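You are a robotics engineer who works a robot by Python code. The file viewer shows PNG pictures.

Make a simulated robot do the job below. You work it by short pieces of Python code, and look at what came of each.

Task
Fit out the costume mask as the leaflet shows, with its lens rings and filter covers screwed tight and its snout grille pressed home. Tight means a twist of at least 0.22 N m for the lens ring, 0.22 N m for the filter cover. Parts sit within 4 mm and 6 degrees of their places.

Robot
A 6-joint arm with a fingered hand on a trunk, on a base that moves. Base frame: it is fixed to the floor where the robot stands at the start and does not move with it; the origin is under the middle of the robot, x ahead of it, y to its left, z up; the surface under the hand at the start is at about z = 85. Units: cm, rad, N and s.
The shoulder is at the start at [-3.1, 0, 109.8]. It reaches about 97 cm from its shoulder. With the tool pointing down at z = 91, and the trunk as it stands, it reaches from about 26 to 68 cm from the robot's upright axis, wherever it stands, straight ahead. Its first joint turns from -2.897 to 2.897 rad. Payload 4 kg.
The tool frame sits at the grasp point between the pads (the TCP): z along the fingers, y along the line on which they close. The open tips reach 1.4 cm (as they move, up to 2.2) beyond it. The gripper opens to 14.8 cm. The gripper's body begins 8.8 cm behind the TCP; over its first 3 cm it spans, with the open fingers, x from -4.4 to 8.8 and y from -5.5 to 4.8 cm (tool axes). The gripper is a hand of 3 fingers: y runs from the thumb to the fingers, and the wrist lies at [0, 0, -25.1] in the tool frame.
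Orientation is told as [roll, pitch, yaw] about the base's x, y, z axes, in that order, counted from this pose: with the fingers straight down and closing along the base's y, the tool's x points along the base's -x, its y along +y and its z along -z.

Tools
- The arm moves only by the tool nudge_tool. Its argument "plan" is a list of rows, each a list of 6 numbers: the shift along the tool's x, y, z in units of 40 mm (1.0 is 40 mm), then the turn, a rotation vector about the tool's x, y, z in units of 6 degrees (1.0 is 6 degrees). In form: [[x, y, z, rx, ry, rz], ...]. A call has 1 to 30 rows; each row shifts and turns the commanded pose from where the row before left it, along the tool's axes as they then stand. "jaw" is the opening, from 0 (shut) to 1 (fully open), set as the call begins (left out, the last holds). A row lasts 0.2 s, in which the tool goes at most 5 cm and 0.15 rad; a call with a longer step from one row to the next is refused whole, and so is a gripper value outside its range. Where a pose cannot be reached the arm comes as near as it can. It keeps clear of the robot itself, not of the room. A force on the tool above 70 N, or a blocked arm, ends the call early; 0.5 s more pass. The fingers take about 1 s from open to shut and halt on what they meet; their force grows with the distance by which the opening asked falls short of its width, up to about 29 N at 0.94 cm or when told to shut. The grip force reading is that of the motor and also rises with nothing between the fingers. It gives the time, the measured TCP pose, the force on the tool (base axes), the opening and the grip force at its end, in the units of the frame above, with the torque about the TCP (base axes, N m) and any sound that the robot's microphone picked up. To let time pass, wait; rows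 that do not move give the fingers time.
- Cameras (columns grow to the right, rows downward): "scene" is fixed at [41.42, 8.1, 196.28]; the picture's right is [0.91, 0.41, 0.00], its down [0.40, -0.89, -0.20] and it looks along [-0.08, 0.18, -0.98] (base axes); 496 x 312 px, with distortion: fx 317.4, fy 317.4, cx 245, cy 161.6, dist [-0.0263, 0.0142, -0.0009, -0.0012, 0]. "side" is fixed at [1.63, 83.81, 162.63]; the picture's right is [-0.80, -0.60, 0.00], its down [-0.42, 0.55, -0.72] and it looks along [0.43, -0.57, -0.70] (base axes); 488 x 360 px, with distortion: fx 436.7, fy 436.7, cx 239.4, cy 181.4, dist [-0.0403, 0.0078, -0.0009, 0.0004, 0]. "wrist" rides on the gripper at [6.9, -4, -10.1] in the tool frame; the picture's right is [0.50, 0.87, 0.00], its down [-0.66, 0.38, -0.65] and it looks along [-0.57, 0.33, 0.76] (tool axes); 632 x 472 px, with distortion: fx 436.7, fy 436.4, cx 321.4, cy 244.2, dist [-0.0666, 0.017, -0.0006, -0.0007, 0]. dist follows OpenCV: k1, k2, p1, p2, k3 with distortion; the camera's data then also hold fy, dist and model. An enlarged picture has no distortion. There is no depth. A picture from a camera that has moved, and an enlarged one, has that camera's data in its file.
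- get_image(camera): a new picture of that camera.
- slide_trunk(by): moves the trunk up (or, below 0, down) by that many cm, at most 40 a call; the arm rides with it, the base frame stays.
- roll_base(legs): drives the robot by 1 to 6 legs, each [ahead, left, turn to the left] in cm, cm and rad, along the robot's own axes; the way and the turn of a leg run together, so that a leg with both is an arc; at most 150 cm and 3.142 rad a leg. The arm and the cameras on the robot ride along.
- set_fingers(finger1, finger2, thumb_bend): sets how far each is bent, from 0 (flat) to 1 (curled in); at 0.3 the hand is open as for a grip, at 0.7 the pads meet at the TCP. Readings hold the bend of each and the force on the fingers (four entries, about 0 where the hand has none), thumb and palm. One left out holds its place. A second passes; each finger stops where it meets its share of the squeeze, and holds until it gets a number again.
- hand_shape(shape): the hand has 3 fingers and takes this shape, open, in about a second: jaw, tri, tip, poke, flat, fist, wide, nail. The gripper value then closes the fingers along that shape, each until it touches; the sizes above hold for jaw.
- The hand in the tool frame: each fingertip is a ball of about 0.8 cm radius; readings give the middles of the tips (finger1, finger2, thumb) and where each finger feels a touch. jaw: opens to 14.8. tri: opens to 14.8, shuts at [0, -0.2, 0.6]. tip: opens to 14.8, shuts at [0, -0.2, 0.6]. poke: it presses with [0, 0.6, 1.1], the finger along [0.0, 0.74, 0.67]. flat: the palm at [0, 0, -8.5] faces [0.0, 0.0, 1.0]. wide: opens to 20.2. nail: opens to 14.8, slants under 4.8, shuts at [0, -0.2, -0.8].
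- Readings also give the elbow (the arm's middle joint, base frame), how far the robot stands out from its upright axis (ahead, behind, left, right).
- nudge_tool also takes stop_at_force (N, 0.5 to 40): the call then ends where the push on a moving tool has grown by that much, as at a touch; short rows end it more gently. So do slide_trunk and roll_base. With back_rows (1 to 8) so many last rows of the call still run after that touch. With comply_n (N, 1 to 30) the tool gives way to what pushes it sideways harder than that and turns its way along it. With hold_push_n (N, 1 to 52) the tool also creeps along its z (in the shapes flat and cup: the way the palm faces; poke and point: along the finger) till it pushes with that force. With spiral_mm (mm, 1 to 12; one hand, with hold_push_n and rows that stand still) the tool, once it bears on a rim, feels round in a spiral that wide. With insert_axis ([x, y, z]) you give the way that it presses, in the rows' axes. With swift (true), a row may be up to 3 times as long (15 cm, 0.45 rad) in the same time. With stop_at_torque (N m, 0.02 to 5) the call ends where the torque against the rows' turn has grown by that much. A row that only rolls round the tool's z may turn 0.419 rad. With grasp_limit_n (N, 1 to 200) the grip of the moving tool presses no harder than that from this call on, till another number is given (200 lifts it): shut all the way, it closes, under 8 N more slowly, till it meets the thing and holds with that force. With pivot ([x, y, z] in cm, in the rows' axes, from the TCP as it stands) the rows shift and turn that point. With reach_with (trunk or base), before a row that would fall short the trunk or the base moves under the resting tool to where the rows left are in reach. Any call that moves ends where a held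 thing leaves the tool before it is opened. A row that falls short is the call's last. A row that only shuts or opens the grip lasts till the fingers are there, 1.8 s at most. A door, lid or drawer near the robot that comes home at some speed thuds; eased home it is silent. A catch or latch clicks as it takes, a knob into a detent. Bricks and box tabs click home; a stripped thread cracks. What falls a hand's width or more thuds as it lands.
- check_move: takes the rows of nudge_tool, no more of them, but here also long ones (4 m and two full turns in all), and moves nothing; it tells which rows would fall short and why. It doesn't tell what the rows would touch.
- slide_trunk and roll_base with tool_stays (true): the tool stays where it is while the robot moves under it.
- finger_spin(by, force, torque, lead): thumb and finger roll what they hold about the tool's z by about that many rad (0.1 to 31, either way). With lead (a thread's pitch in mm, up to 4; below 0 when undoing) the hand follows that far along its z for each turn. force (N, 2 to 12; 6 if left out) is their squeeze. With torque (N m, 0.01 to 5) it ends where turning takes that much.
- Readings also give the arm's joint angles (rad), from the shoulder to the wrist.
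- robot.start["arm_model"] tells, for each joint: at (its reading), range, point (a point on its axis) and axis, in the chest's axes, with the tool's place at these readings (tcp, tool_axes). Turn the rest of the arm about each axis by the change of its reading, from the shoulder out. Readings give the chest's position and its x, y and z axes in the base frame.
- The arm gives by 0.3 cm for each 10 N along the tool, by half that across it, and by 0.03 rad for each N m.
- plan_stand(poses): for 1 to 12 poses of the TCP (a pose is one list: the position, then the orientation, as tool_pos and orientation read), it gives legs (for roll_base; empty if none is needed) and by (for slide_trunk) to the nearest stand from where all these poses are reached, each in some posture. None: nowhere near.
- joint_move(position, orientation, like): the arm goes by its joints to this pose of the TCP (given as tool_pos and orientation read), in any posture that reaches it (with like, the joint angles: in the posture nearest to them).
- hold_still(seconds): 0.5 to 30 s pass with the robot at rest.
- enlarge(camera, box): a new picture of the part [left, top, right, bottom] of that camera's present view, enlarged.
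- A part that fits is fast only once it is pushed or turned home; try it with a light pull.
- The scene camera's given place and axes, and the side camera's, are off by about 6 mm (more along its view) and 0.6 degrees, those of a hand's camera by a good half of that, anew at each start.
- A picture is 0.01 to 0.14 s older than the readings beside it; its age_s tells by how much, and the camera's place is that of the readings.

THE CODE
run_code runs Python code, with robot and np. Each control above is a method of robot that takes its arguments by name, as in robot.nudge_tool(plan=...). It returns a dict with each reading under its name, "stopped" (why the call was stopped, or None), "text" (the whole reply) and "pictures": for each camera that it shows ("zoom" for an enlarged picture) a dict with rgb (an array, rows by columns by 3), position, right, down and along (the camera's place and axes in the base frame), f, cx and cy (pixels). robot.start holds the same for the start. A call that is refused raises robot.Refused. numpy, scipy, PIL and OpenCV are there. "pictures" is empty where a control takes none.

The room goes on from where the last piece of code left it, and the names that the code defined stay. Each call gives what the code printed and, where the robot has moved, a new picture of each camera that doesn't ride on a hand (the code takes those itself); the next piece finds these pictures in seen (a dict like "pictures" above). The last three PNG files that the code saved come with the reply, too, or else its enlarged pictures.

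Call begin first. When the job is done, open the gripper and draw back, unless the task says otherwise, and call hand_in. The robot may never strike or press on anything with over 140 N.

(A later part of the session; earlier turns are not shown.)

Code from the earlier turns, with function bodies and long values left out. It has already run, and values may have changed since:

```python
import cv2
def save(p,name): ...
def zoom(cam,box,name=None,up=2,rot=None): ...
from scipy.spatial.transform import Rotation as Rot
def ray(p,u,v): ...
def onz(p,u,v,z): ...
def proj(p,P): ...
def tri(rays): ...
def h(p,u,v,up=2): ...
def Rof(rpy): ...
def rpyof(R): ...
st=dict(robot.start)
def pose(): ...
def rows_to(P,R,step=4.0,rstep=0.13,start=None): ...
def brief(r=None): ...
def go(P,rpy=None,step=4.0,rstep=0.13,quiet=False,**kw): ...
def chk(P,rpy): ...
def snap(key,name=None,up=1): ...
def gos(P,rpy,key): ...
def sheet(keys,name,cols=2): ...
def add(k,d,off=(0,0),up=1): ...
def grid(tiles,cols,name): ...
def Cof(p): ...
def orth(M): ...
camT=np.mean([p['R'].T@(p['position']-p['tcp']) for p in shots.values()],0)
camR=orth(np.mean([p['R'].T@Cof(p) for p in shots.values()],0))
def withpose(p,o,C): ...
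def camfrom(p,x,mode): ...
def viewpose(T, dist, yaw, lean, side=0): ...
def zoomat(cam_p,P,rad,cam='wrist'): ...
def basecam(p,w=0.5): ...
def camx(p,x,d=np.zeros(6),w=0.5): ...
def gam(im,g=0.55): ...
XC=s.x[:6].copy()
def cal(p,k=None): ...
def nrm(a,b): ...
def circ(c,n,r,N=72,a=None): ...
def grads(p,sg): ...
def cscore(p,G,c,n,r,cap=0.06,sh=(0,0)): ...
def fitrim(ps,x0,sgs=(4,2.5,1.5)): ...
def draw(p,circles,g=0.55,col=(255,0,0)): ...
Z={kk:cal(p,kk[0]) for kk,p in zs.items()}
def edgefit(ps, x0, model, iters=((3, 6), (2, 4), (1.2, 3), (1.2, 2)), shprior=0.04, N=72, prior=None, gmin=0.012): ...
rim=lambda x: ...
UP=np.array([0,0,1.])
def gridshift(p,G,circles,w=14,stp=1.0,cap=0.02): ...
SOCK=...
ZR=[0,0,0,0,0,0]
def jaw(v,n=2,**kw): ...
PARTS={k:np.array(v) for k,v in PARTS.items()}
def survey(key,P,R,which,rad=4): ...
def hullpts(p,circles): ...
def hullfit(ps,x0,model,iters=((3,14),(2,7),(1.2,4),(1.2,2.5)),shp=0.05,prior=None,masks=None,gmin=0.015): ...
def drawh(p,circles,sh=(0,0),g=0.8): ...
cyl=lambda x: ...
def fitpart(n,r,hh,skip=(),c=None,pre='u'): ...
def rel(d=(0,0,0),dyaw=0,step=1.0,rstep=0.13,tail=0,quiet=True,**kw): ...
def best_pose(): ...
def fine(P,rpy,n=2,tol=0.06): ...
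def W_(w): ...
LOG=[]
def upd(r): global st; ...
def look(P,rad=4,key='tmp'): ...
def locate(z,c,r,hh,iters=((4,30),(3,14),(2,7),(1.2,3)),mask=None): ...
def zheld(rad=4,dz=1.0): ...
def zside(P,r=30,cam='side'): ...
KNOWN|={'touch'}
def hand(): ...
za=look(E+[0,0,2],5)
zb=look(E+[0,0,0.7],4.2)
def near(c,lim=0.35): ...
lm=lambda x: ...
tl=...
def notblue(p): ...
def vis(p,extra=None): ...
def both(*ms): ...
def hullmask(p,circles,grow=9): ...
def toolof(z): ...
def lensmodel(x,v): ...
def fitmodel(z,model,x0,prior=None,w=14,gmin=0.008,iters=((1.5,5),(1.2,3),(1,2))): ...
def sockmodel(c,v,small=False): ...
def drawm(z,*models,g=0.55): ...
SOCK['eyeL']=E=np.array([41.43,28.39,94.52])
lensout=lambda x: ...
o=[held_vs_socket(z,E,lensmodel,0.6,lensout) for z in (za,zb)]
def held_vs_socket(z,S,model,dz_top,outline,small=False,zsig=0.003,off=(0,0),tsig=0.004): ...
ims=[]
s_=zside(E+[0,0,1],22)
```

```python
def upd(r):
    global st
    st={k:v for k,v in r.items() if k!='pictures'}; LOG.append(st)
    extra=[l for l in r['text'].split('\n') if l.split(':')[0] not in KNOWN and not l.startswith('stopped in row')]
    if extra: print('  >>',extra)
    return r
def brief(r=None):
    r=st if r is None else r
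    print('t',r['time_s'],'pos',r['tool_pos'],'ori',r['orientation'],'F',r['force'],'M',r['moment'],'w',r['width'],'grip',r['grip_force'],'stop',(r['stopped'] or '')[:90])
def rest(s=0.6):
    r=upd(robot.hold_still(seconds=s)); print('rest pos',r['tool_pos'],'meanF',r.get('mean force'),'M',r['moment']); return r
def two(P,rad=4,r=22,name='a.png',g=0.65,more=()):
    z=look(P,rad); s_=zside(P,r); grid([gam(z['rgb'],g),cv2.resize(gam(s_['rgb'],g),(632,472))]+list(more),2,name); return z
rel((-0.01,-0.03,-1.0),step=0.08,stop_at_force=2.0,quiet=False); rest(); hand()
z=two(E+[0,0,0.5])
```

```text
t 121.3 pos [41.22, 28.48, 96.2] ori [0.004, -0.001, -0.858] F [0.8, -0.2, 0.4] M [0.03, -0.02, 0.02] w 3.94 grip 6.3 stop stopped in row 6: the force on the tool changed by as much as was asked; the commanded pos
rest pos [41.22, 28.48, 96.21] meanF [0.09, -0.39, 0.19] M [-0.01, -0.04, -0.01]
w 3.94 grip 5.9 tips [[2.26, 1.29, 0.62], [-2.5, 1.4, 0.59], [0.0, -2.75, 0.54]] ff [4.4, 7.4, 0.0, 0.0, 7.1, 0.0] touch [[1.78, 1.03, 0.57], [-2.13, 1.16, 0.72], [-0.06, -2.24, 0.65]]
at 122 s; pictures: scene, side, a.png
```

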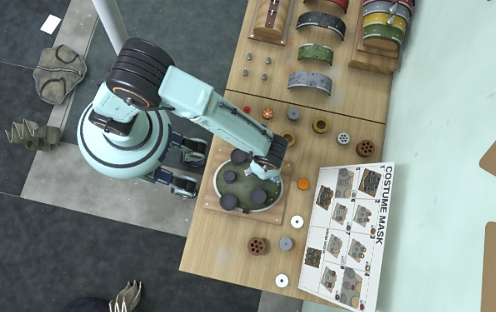

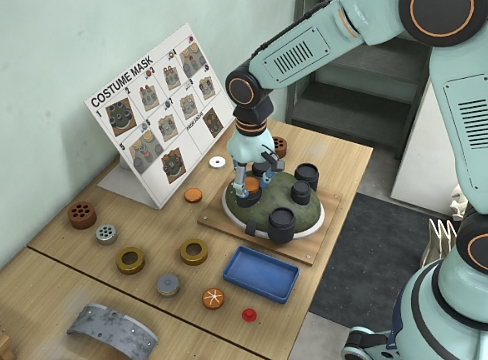

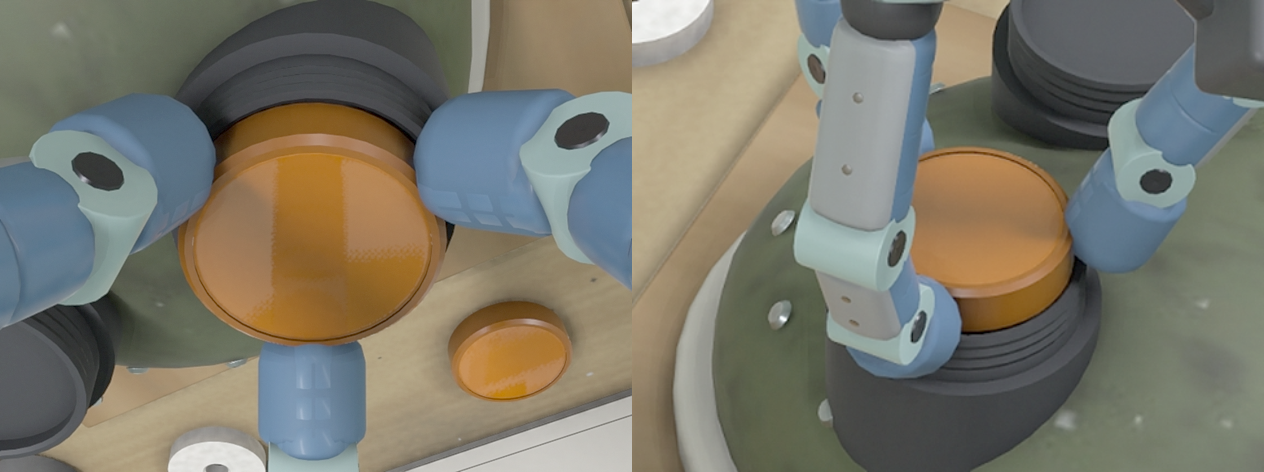

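```python
rel((0,0,-0.8),step=0.08,stop_at_force=3.5,quiet=False); rest(); hand()
z=two(E+[0,0,0.5])
```

```text
t 123.4 pos [41.25, 28.46, 96.18] ori [0.004, -0.001, -0.858] F [0.0, 0.0, 0.7] M [0.0, -0.03, -0.03] w 3.95 grip 5.6 stop stopped in row 5: the force on the tool changed by as much as was asked; the commanded pos
rest pos [41.25, 28.46, 96.18] meanF [0.28, -0.57, 0.72] M [0.0, -0.04, 0.01]
w 3.95 grip 5.8 tips [[2.26, 1.29, 0.62], [-2.5, 1.4, 0.59], [0.0, -2.75, 0.54]] ff [4.3, 8.4, 0.0, 0.0, 6.8, 0.1] touch [[1.83, 0.91, 0.59], [-2.22, 1.09, 0.69], [-0.02, -2.22, 0.62]]
at 124 s; pictures: scene, side, a.png
```

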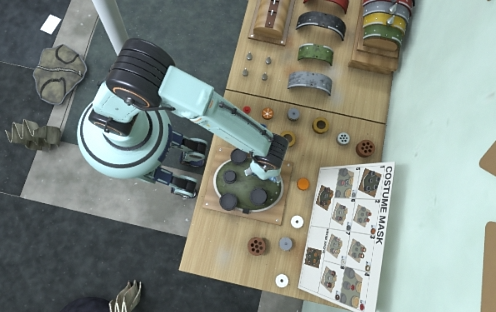

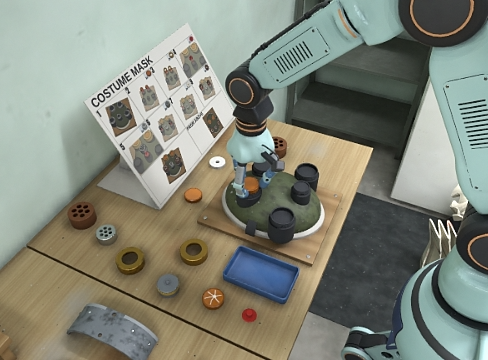

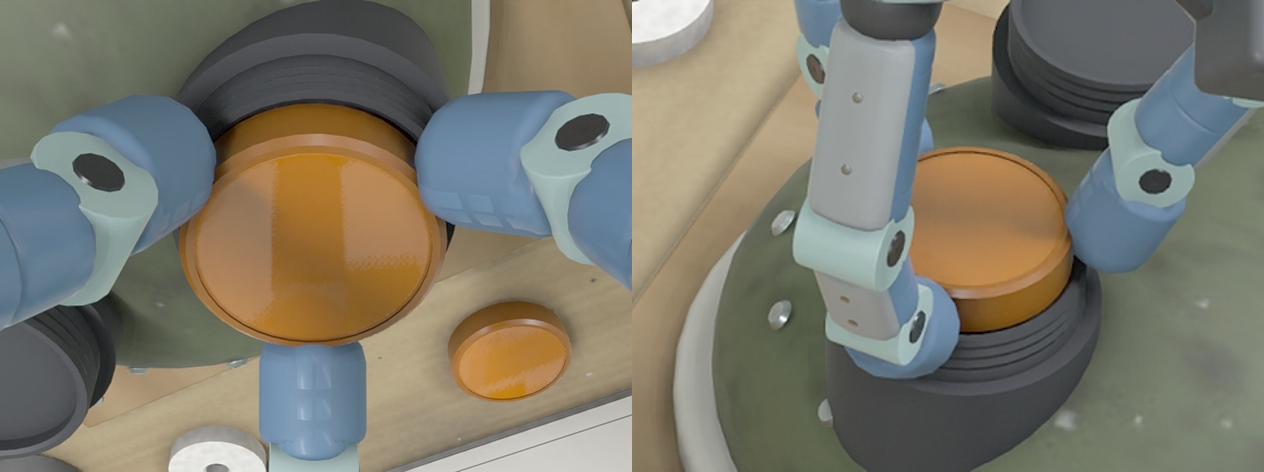

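```python
jaw(W_(5.4),n=3); hand()
z1=look(E+[0,0,0.5]); s1=zside(E+[0,0,0.5],22)
rel((0,0,2.5),step=0.5)
z=two(E+[0,0,0.5],more=[gam(z1['rgb'],.65),cv2.resize(gam(s1['rgb'],.65),(632,472))])
v=vis(z); x,e,fr=fitmodel(z,lambda x:lensmodel(x,v)[:2],np.r_[E+[0,0,0.6],0,0],prior=lambda x:np.r_[(x[:2]-E[:2])/0.05]); print(x,e,fr)
```

```text
w 5.38 grip 0.1 tips [[2.99, 1.7, 0.59], [-3.04, 1.71, 0.54], [-0.05, -3.5, 0.64]] ff [0.1, 0.1, 0.0, 0.0, 0.1, 0.0] touch None
[41.366 28.307 95.322 -0.006  0.006] 0.38151167263115415 0.5972222222222222
at 127 s; pictures: scene, side, a.png
```

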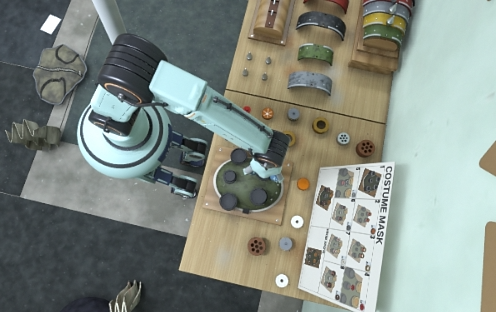

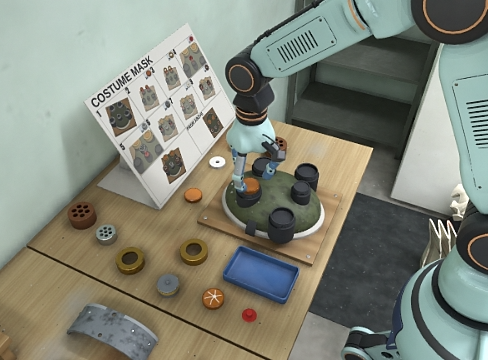

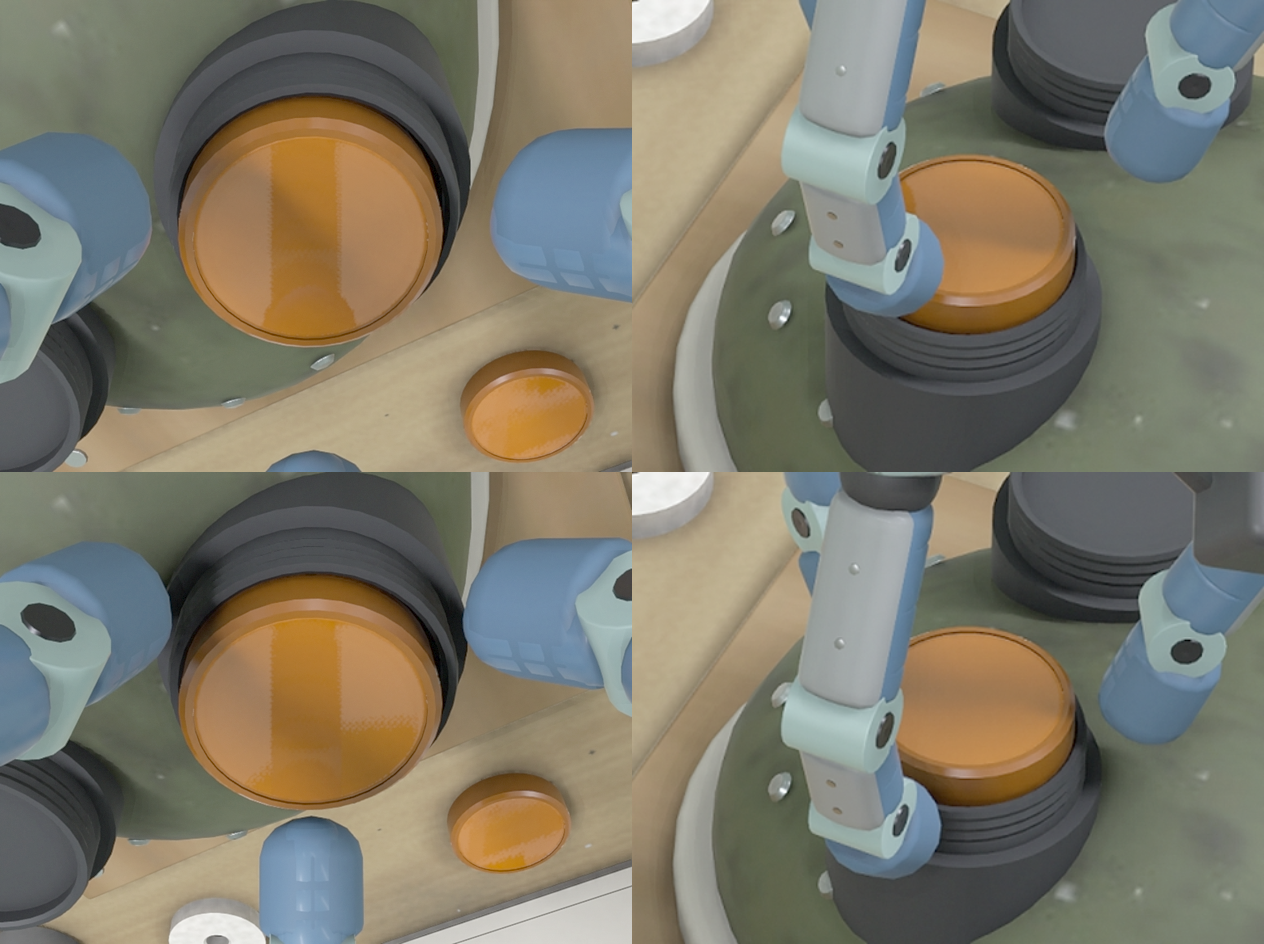

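```python
def approach(name,r,hh,yaw,w,zs_=(93,),ztop=None,final=0.75,base=86.58):
    c=PARTS[name].copy(); 
    if ztop is not None: c[2]=ztop
    ims=[]
    for i,zz in enumerate(zs_):
        go((c[0],c[1],zz),(0,0,yaw),step=1.5 if i==0 else 0.8,quiet=True,**({'jaw':W_(w)} if i==0 else {}))
        z=look(c); v=notblue(z)
        mk=lambda uv:v[np.round(uv[:,1]).astype(int).clip(0,471),np.round(uv[:,0]).astype(int).clip(0,631)]
        c2,e,im=locate(z,c,r,hh,iters=((3,18),(2,8),(1.2,3)),mask=mk); ims.append(im); print(name,zz,c2,round(e,2),'w',st['width'])
        if np.linalg.norm(c2-c)>0.5 or e>1.6: print('DOUBT'); return None,ims
        c=(c+c2)/2 if i else c2
    return c,ims
rel((0,0,4),step=1.5)
go((53,31,102),(0,0,0.195),step=2,quiet=True)
c,ims=approach('lens2',2.2,0.85,0.195,5.8,zs_=(94,88.5),ztop=85.88)
grid(ims+[snap('x')['rgb']],2,'a.png'); brief()
```

```text
lens2 94 [55.815 31.383 85.88 ] 0.66 w 5.71
lens2 88.5 [55.719 31.406 85.88 ] 0.43 w 5.71
t 133.4 pos [55.56, 31.5, 88.43] ori [0.001, -0.004, 0.193] F [-0.8, -0.3, 0.4] M [0.01, 0.02, 0.01] w 5.71 grip 0.1 stop
at 133 s; pictures: scene, side, a.png
```

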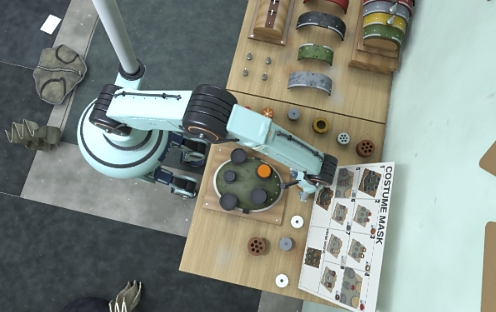

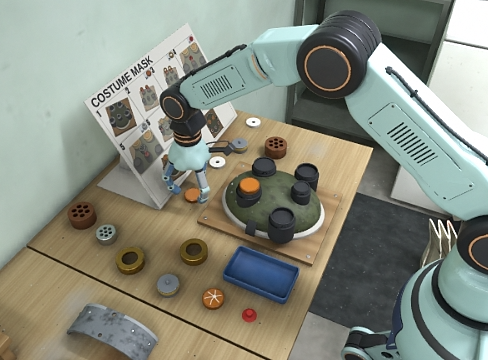

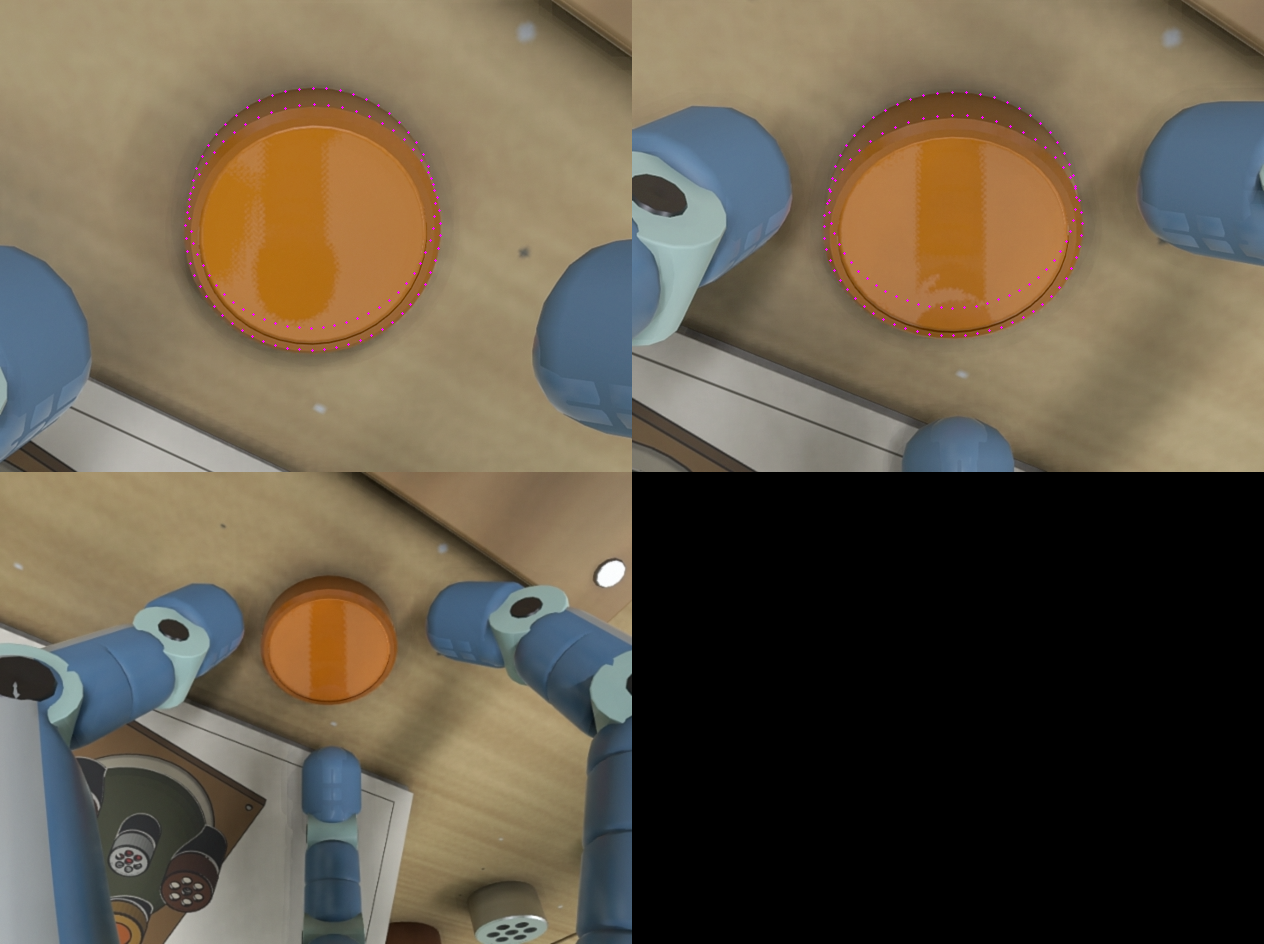

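```python
def goto_b(P,rpy,step=0.7,tail=1,**kw):
    p,Rn=best_pose(); r=upd(robot.nudge_tool(plan=rows_to(P,Rof(rpy),step,start=(p,Rn))+[ZR]*tail,**kw)); return r
goto_b([c[0],c[1],87.2],(0,0,0.195))
rel((0,0,-1.2),step=0.12,stop_at_force=2.5); hand()
z=look(c); c2,e,im=locate(z,c,2.2,0.85,iters=((3,14),(2,7),(1.2,3))); p,R=best_pose(); print(c2,e,p)
assert np.linalg.norm(c2[:2]-p[:2])<0.35 and e<1.6
upd(robot.nudge_tool(plan=[ZR]*4,jaw=0.0,grasp_limit_n=6,hold_push_n=2)); brief(); hand()
rel((0,0,1.5),step=0.3); hand()
assert st['width']>3.5
z1=zheld()
go((53.5,30.5,101),step=1.5,quiet=True)
E=SOCK['eyeR']=np.array([43.08,20.03,94.6])
go((E[0],E[1],100),(0,0,0.195),step=2,quiet=True); hand()
za=look(E+[0,0,2],5); x,y,im2=held_vs_socket(za,E,lensmodel,0.55,lensout)
grid([im,z1['rgb'],im2],2,'a.png')
```

```text
t 136.5 pos [55.94, 31.54, 86.48] ori [0.001, -0.004, 0.193] F [-0.2, 0.6, 1.2] M [0.0, 0.01, 0.01] w 5.77 grip 0.1 stop stopped in row 8: the force on the tool changed by as much as was asked; the commanded pos
w 5.77 grip 0.1 tips [[3.25, 1.79, 0.6], [-3.12, 1.74, 0.52], [-0.04, -3.68, 0.59]] ff [0.4, 0.0, 0.0, 0.1, 0.0, 0.0] touch [[3.2, 1.94, 1.5], None, None]
[55.813 31.494 85.88 ] 0.3818478480606133 [55.922 31.518 86.461]
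t 138.5 pos [55.99, 31.56, 86.43] ori [0.001, -0.004, 0.193] F [0.2, -0.6, 2.0] M [0.0, 0.0, -0.03] w 4.08 grip 6.4 stop 
w 4.08 grip 6.4 tips [[2.5, 1.39, 0.47], [-2.36, 1.4, 0.44], [-0.05, -2.62, 0.63]] ff [6.3, 5.2, 0.0, 0.0, 6.0, 0.1] touch [[2.01, 1.07, 0.7], [-1.98, 1.14, 0.56], [0.06, -2.14, 0.73]]
w 4.08 grip 6.2 tips [[2.5, 1.39, 0.47], [-2.36, 1.4, 0.44], [-0.05, -2.62, 0.63]] ff [5.5, 5.0, 0.0, 0.1, 5.3, 0.0] touch [[2.01, 1.12, 0.49], [-1.94, 1.11, 0.49], [0.12, -2.06, 0.67]]
w 4.08 grip 5.6 tips [[2.5, 1.39, 0.47], [-2.36, 1.4, 0.44], [0.03, -2.7, 0.62]] ff [5.7, 4.9, 0.0, 0.0, 5.6, 0.1] touch [[2.05, 1.14, 0.55], [-1.93, 1.02, 0.49], [0.11, -2.03, 0.65]]
held [42.856 20.116 99.703 -0.003 -0.016] tool [0.048 0.138 0.424] e 0.53 | socket vs map [-0.135  0.115 -0.   ] e 0.30 0.30 | move [0.089 0.029]
at 144 s; pictures: scene, side, a.png
```

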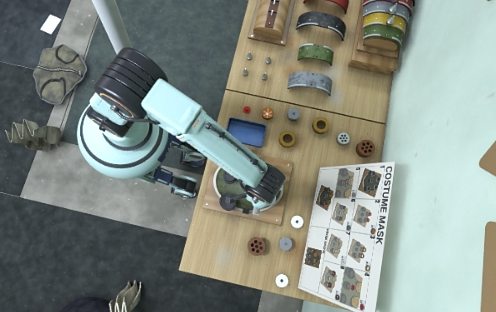

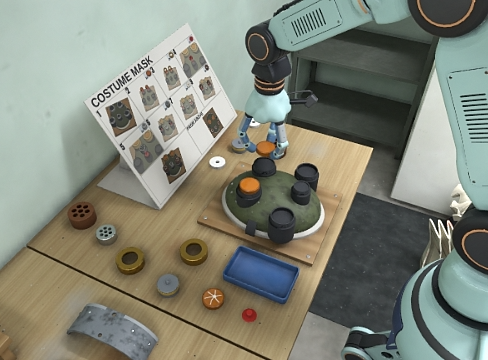

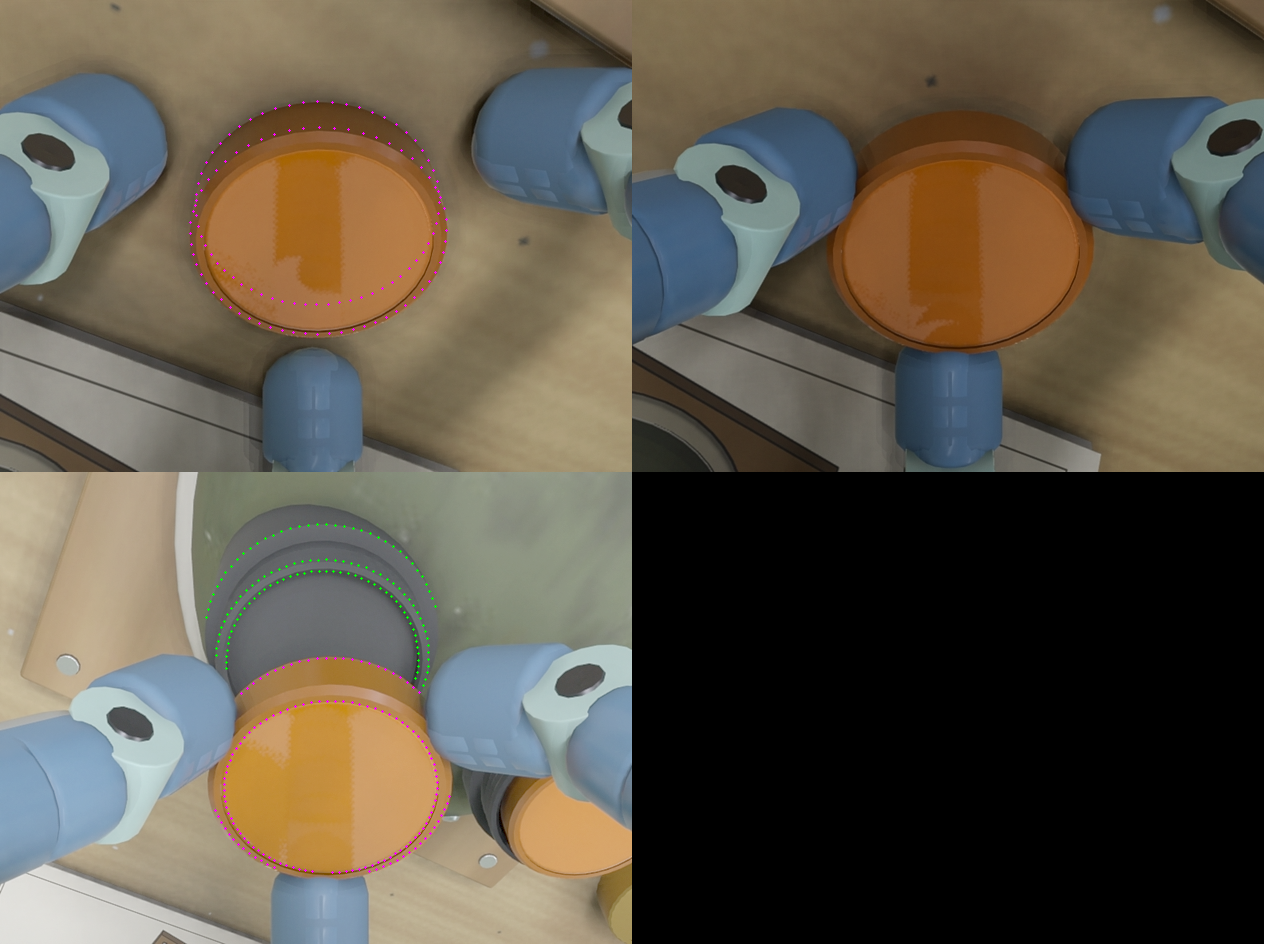

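```python
def align(E,model,dz,outline,rad=4.0,n=3,tol=0.045,lookz=0.5,**kw):
    ims=[]
    for i in range(n):
        z=look(E+[0,0,lookz],rad); x,y,im=held_vs_socket(z,E,model,dz,outline,**kw); ims.append(im)
        d=(y-x[:3])[:2]
        assert np.linalg.norm(d)<0.6
        if np.linalg.norm(d)<tol or i==n-1: break
        rel((d[0]*.9,d[1]*.9,0),tail=1)
    return d,ims
rel((0.09,0.0,96.4-toolof(za)[0][2]),step=0.6,tail=1)
d,ims=align(E,lensmodel,0.43,lensout,off=(0.05,0.12))
rel((d[0]*.5,d[1]*.5,-1.0),step=0.08,stop_at_force=3.0,quiet=False); rest(); hand()
z=two(E+[0,0,0.5],more=ims[-1:])
```

```text
held [43.012 20.148 95.827 -0.01  -0.018] tool [0.09  0.14  0.414] e 0.43 | socket vs map [-0.094  0.029 -0.   ] e 0.17 0.12 | move [-0.026 -0.089]
held [42.935 20.169 96.028 -0.012 -0.02 ] tool [0.089 0.143 0.42 ] e 0.50 | socket vs map [-0.074  0.098 -0.   ] e 0.67 0.17 | move [ 0.071 -0.041]
held [43.063 20.059 95.949 -0.011 -0.018] tool [0.088 0.143 0.417] e 0.46 | socket vs map [-0.068  0.044 -0.   ] e 0.12 0.13 | move [-0.051  0.015]
t 148.9 pos [43.22, 19.72, 96.11] ori [0.0, 0.004, 0.195] F [0.2, 0.7, 0.1] M [0.01, 0.02, 0.02] w 3.99 grip 5.9 stop stopped in row 7: the force on the tool changed by as much as was asked; the commanded pos
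rest pos [43.22, 19.73, 96.11] meanF [0.11, -0.03, 1.0] M [0.02, 0.03, -0.01]
w 3.96 grip 6.2 tips [[2.54, 1.39, 0.62], [-2.39, 1.37, 0.58], [0.03, -2.59, 0.64]] ff [5.7, 5.3, 0.1, 0.0, 5.4, 0.1] touch [[1.99, 1.19, 0.6], [-1.94, 1.09, 0.72], [0.11, -2.02, 0.49]]
at 150 s; pictures: scene, side, a.png
```

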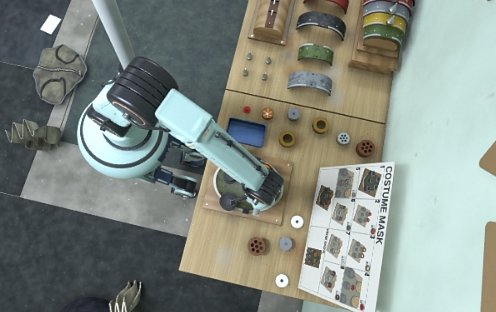

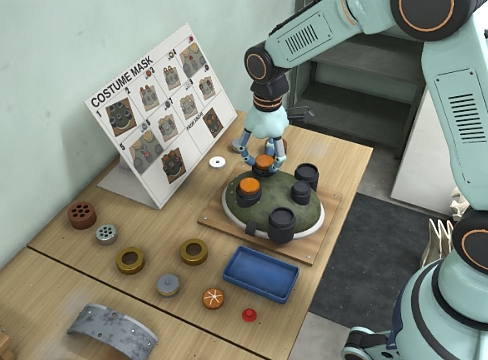

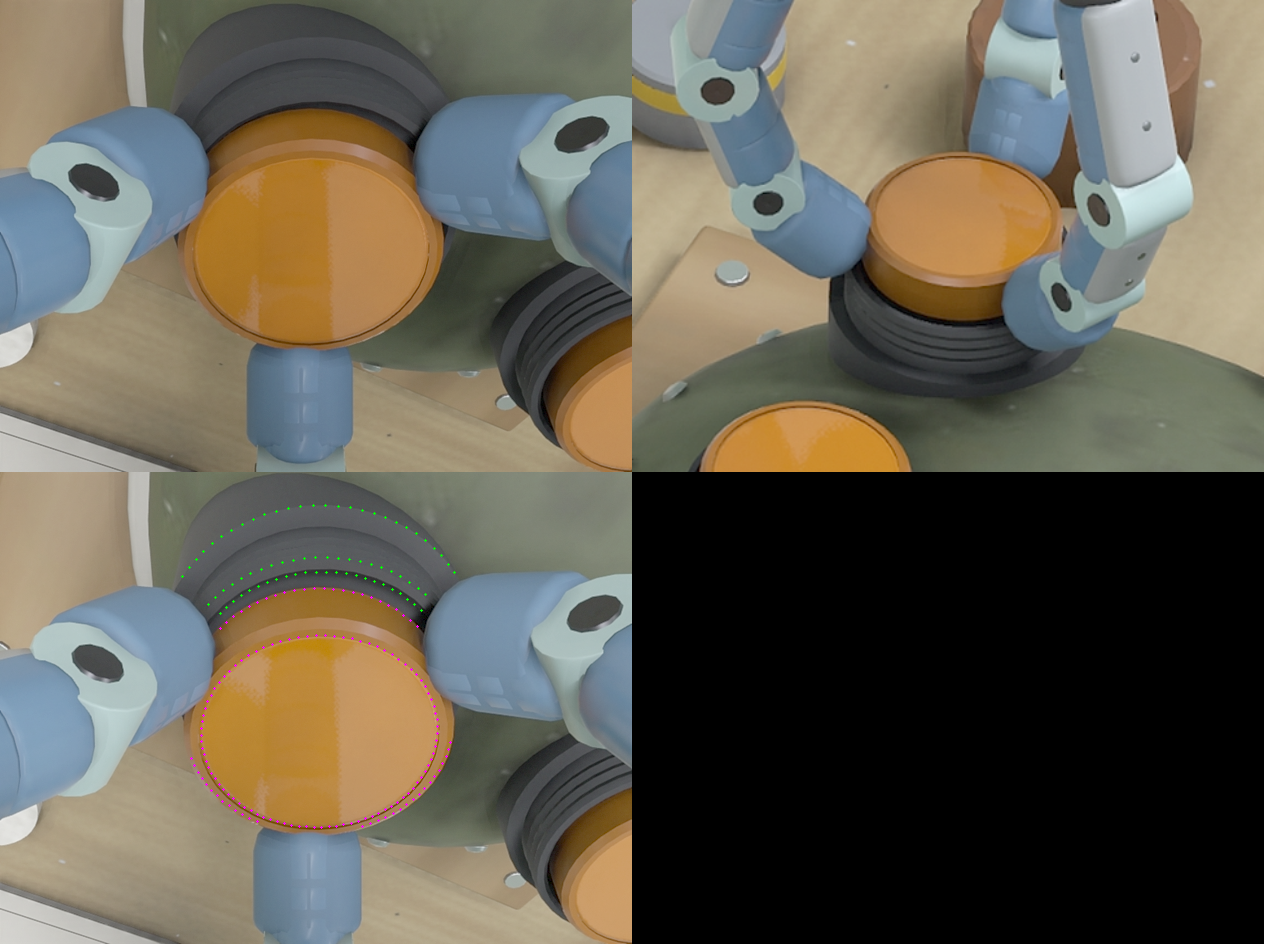

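```python
jaw(W_(5.4),n=3); hand()
z1=look(E+[0,0,0.5]); s1=zside(E+[0,0,0.5],22)
rel((0,0,2.5),step=0.5)
z=two(E+[0,0,0.5],more=[gam(z1['rgb'],.65),cv2.resize(gam(s1['rgb'],.65),(632,472))])
v=vis(z); x,e,fr=fitmodel(z,lambda x:lensmodel(x,v)[:2],np.r_[E+[0,0,0.7],0,0],prior=lambda x:np.r_[(x[:2]-E[:2])/0.05]); print(x,e,fr)
```

```text
w 5.38 grip 0.0 tips [[2.99, 1.67, 0.59], [-3.14, 1.78, 0.59], [0.06, -3.49, 0.54]] ff [0.0, 0.0, 0.0, 0.1, 0.0, 0.1] touch None
[43.072 20.084 95.5   -0.003 -0.017] 0.6204754050234538 0.6527777777777778
at 152 s; pictures: scene, side, a.png
```

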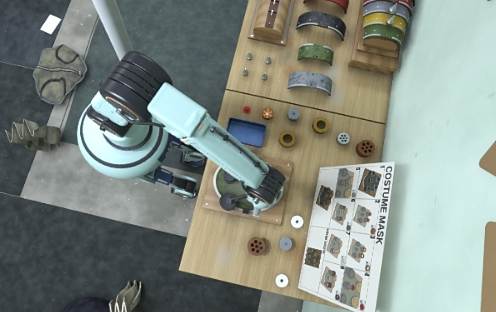

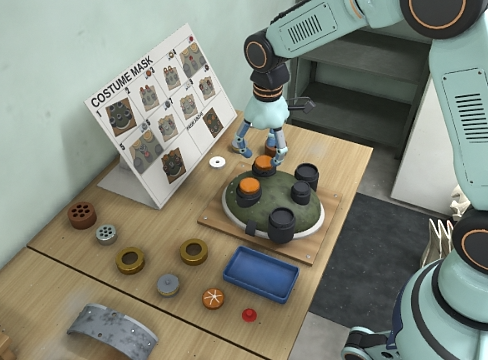

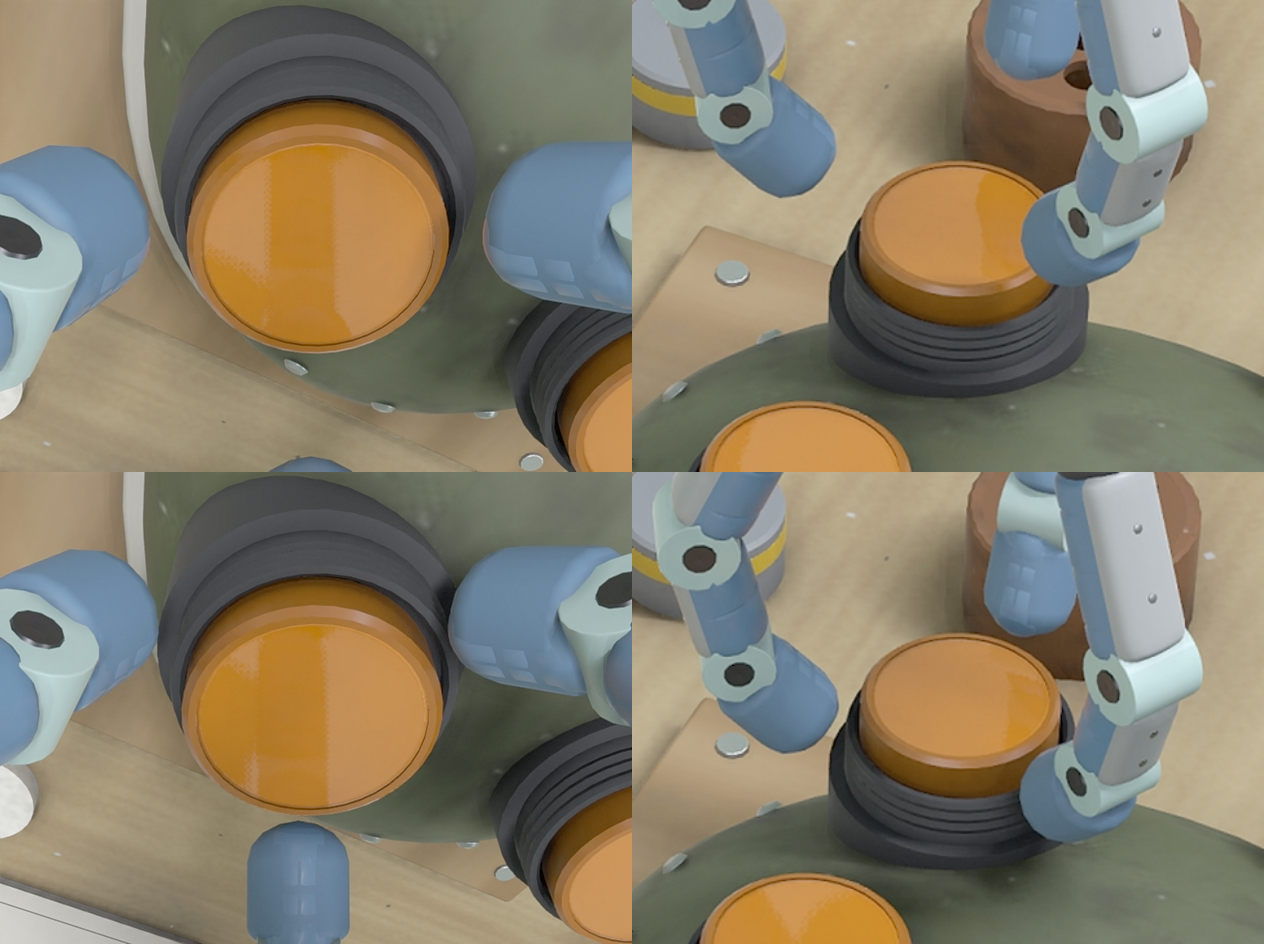

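```python
rm=lambda x:[(x[:3],UP,x[3]),(x[:3]-[0,0,0.1],UP,x[4],near(x[:3],-0.2)),(x[:3]-[0,0,x[5]],UP,x[4],near(x[:3],0.3))]
tl=[]
for n,ks in [('ring1',['u0','u1','u2','u3']),('ring2',['u0','u1','u3'])]:
    ps=[Z[(k,n)] for k in ks]
    x,sh,e,fr=edgefit(ps,np.r_[PARTS[n],1.68,2.93,1.7],rm,iters=((2,7),(1.2,4),(1.2,3),(1,2)),shprior=0.005); print(n,x,e,fr); PARTS[n]=x[:3]
    tl.append(drawh(ps[1],[m[:3] for m in rm(x)],sh[1]))
rel((0,0,4),step=1.5)
go((44,42,103),(0,0,1.25),step=2.5,jaw=W_(7.4)); print(st["joints allow a turn about the tool's z of"],st['joint angles'])
c,ims=approach('ring1',2.93,1.6,1.25,7.4,zs_=(94,89.5),ztop=86.6)
grid(tl+ims,2,'a.png')
```

```text
ring1 [44.237 44.385 86.817  1.744  2.98   1.983] 0.43975471618334894 0.5613425925925926
ring2 [53.565 54.36  86.766  1.75   2.992  1.954] 0.43974584913294384 0.5879629629629629
t 155.4 pos [43.93, 41.99, 102.89] ori [0.003, 0.002, 1.256] F [0.4, -0.3, 0.4] M [0.03, 0.0, 0.02] w 7.36 grip 0.1 stop 
[5.411, -0.524] [-0.171, 0.309, 0.0, 1.623, -0.028, 1.061, -2.45]
ring1 94 [44.305 44.228 86.6  ] 0.76 w 7.36
ring1 89.5 [44.335 44.152 86.6  ] 0.85 w 7.36
at 159 s; pictures: scene, side, a.png
```

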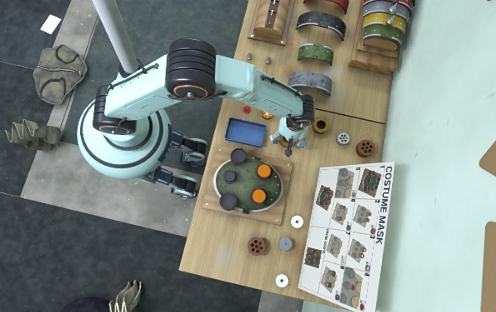

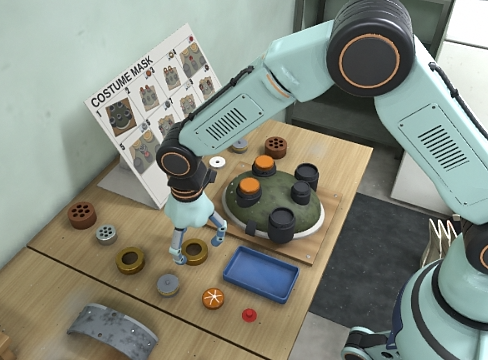

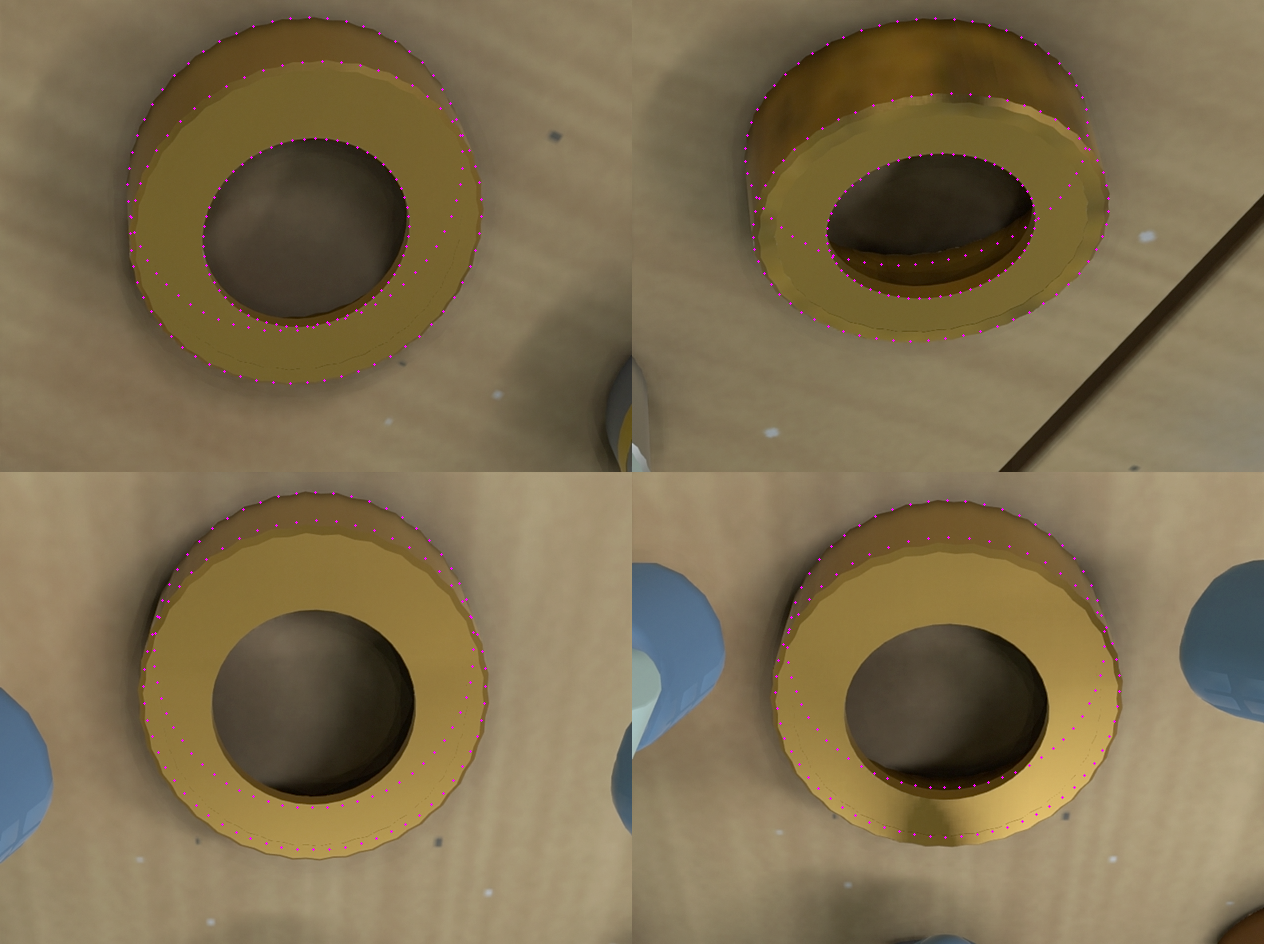

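```python
def ringmodel(x,v):
    n=nrm(*x[3:5]); c=np.array(x[:3])
    return [(c,n,1.745,v),(c-n*0.1,n,2.99,both(v,near(c,-0.1))),(c-n*1.95,n,2.99,both(v,near(c,0.3)))]
ringout=lambda x:[(x[:3],UP,3.0),(x[:3]-[0,0,1.95],UP,3.0)]
def onmodel(z,model,c,zs=0.1,ts=0.004):
    v=vis(z); x,e,fr=fitmodel(z,lambda x:model(x,v),np.r_[c,0,0],prior=lambda x:np.r_[(x[2]-c[2])/zs,x[3:5]/ts]); return x,e,drawm(z,model(x,v),g=0.8)
c=np.array([44.27,44.36,86.88])
goto_b([c[0],c[1],86.87],(0,0,1.25),step=0.5,stop_at_force=4)
z=look(c); x,e,im=onmodel(z,ringmodel,c,0.001); p,R=toolof(z); print(x,e,p)
assert np.linalg.norm(x[:2]-p[:2])<0.35
if np.linalg.norm(x[:2]-p[:2])>0.1: rel(np.r_[x[:2]-p[:2],0],tail=1)
upd(robot.nudge_tool(plan=[ZR]*4,jaw=0.0,grasp_limit_n=12)); brief(); hand()
rel((0,0,1.5),step=0.4); hand(); assert st['width']>5
go((c[0],c[1],101),step=2,quiet=True)
E=SOCK['eyeL']=np.array([41.42,28.36,94.6])
go((E[0],E[1],101),(0,0,1.25),step=2,quiet=True); hand(); print(st["joints allow a turn about the tool's z of"])
za=look(E+[0,0,3],5.5)
p,R=toolof(za); x,e,im2=onmodel(za,ringmodel,p+R@[0,0,-0.03],0.3,0.05); print(x,R.T@(x[:3]-p),e)
grid([im,im2],2,'a.png')
```

```text
[44.238 44.233 86.88  -0.003  0.016] 0.6928451313832105 [44.211 44.296 86.889]
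t 161.8 pos [44.17, 44.27, 87.02] ori [-0.004, -0.002, 1.248] F [-0.6, -0.1, -0.2] M [0.0, -0.01, -0.01] w 5.39 grip 12.2 stop 
w 5.39 grip 12.2 tips [[3.0, 1.87, 0.52], [-3.1, 1.81, 0.6], [0.0, -3.4, 0.63]] ff [10.1, 10.6, 0.0, 0.1, 10.4, 0.0] touch [[2.5, 1.64, 0.52], [-2.72, 1.39, 0.58], [0.05, -2.8, 0.65]]
w 5.39 grip 11.9 tips [[3.0, 1.87, 0.52], [-3.1, 1.81, 0.6], [0.0, -3.4, 0.63]] ff [10.0, 10.7, 0.1, 0.0, 10.5, 0.0] touch [[2.48, 1.56, 0.43], [-2.73, 1.38, 0.61], [0.09, -2.77, 0.66]]
w 5.36 grip 12.5 tips [[3.06, 1.68, 0.57], [-3.1, 1.81, 0.6], [0.0, -3.4, 0.63]] ff [10.1, 10.6, 0.1, 0.1, 10.6, 0.0] touch [[2.5, 1.47, 0.61], [-2.72, 1.37, 0.53], [0.14, -2.86, 0.65]]
[5.76, -0.175]
[ 41.487  28.278 100.978   0.001  -0.001] [0.001 0.105 0.072] 0.2566671233956591
at 167 s; pictures: scene, side, a.png
```

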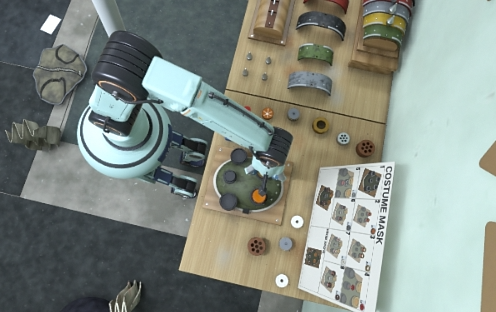

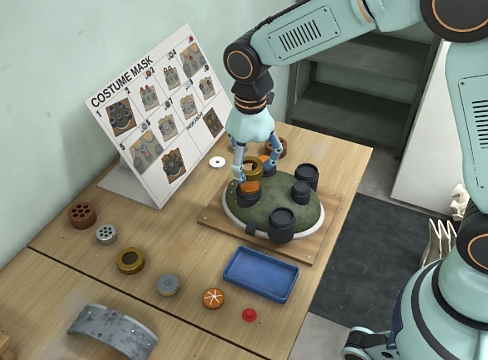

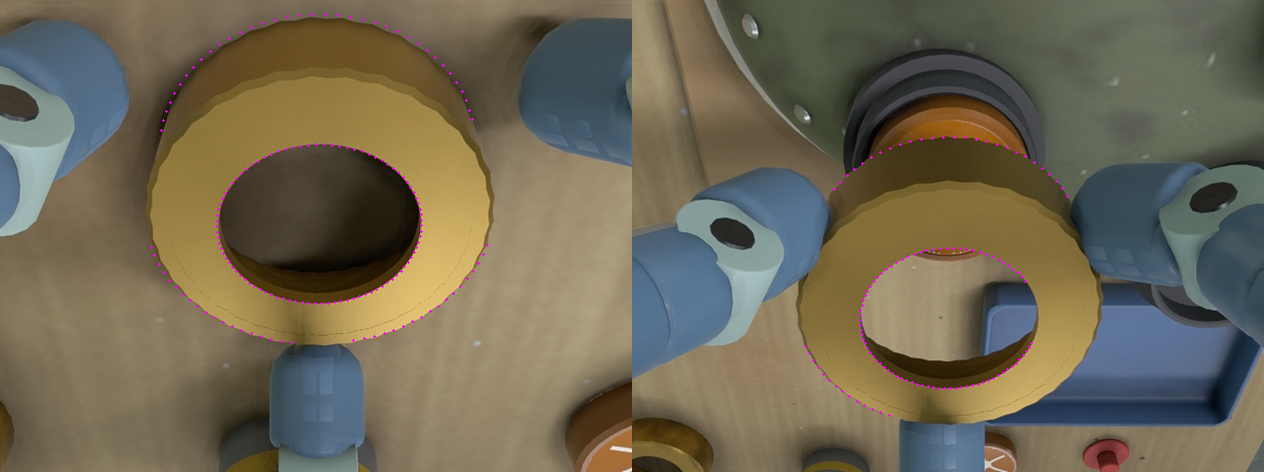

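```python
rel((-0.05,0.05,97.75-toolof(za)[0][2]),step=0.6,tail=1)
ringout2=lambda x:ringout(x)+[(E+[0,0,0.7],UP,2.2),(E,UP,2.15)]
d,ims=align(E,ringmodel,0.07,ringout2,rad=4.8,lookz=1.3,off=(0,0.1))
rel((d[0]*.5,d[1]*.5,-2.6),step=0.12,stop_at_force=3.0,quiet=False); rest(); hand()
z=two(E+[0,0,0.8],rad=4.6,more=ims[-1:])
```

```text
held [41.229 28.315 97.66   0.002 -0.004] tool [0.016 0.097 0.069] e 0.26 | socket vs map [-0.107 -0.144 -0.   ] e 0.03 0.13 | move [ 0.084 -0.099]
held [41.236 28.311 97.68   0.002 -0.004] tool [0.015 0.097 0.069] e 0.26 | socket vs map [-0.125 -0.134 -0.   ] e 0.25 0.13 | move [ 0.059 -0.086]
held [41.4   28.225 97.693  0.002 -0.005] tool [0.016 0.097 0.069] e 0.24 | socket vs map [-0.032 -0.074  0.   ] e 0.22 0.12 | move [-0.013  0.061]
t 173.1 pos [41.38, 28.16, 96.33] ori [0.003, 0.001, 1.247] F [-0.2, -0.1, -0.1] M [0.01, 0.01, 0.02] w 5.35 grip 11.8 stop stopped in row 13: the force on the tool changed by as much as was asked; the commanded po
rest pos [41.39, 28.14, 96.33] meanF [-0.73, 1.82, 0.02] M [0.06, -0.01, 0.03]
w 5.35 grip 12.4 tips [[3.06, 1.82, 0.65], [-3.13, 1.73, 0.63], [-0.01, -3.29, 0.48]] ff [10.3, 11.2, 0.0, 0.0, 10.6, 0.1] touch [[2.46, 1.55, 0.55], [-2.67, 1.44, 0.62], [0.11, -2.81, 0.53]]
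at 174 s; pictures: scene, side, a.png
```

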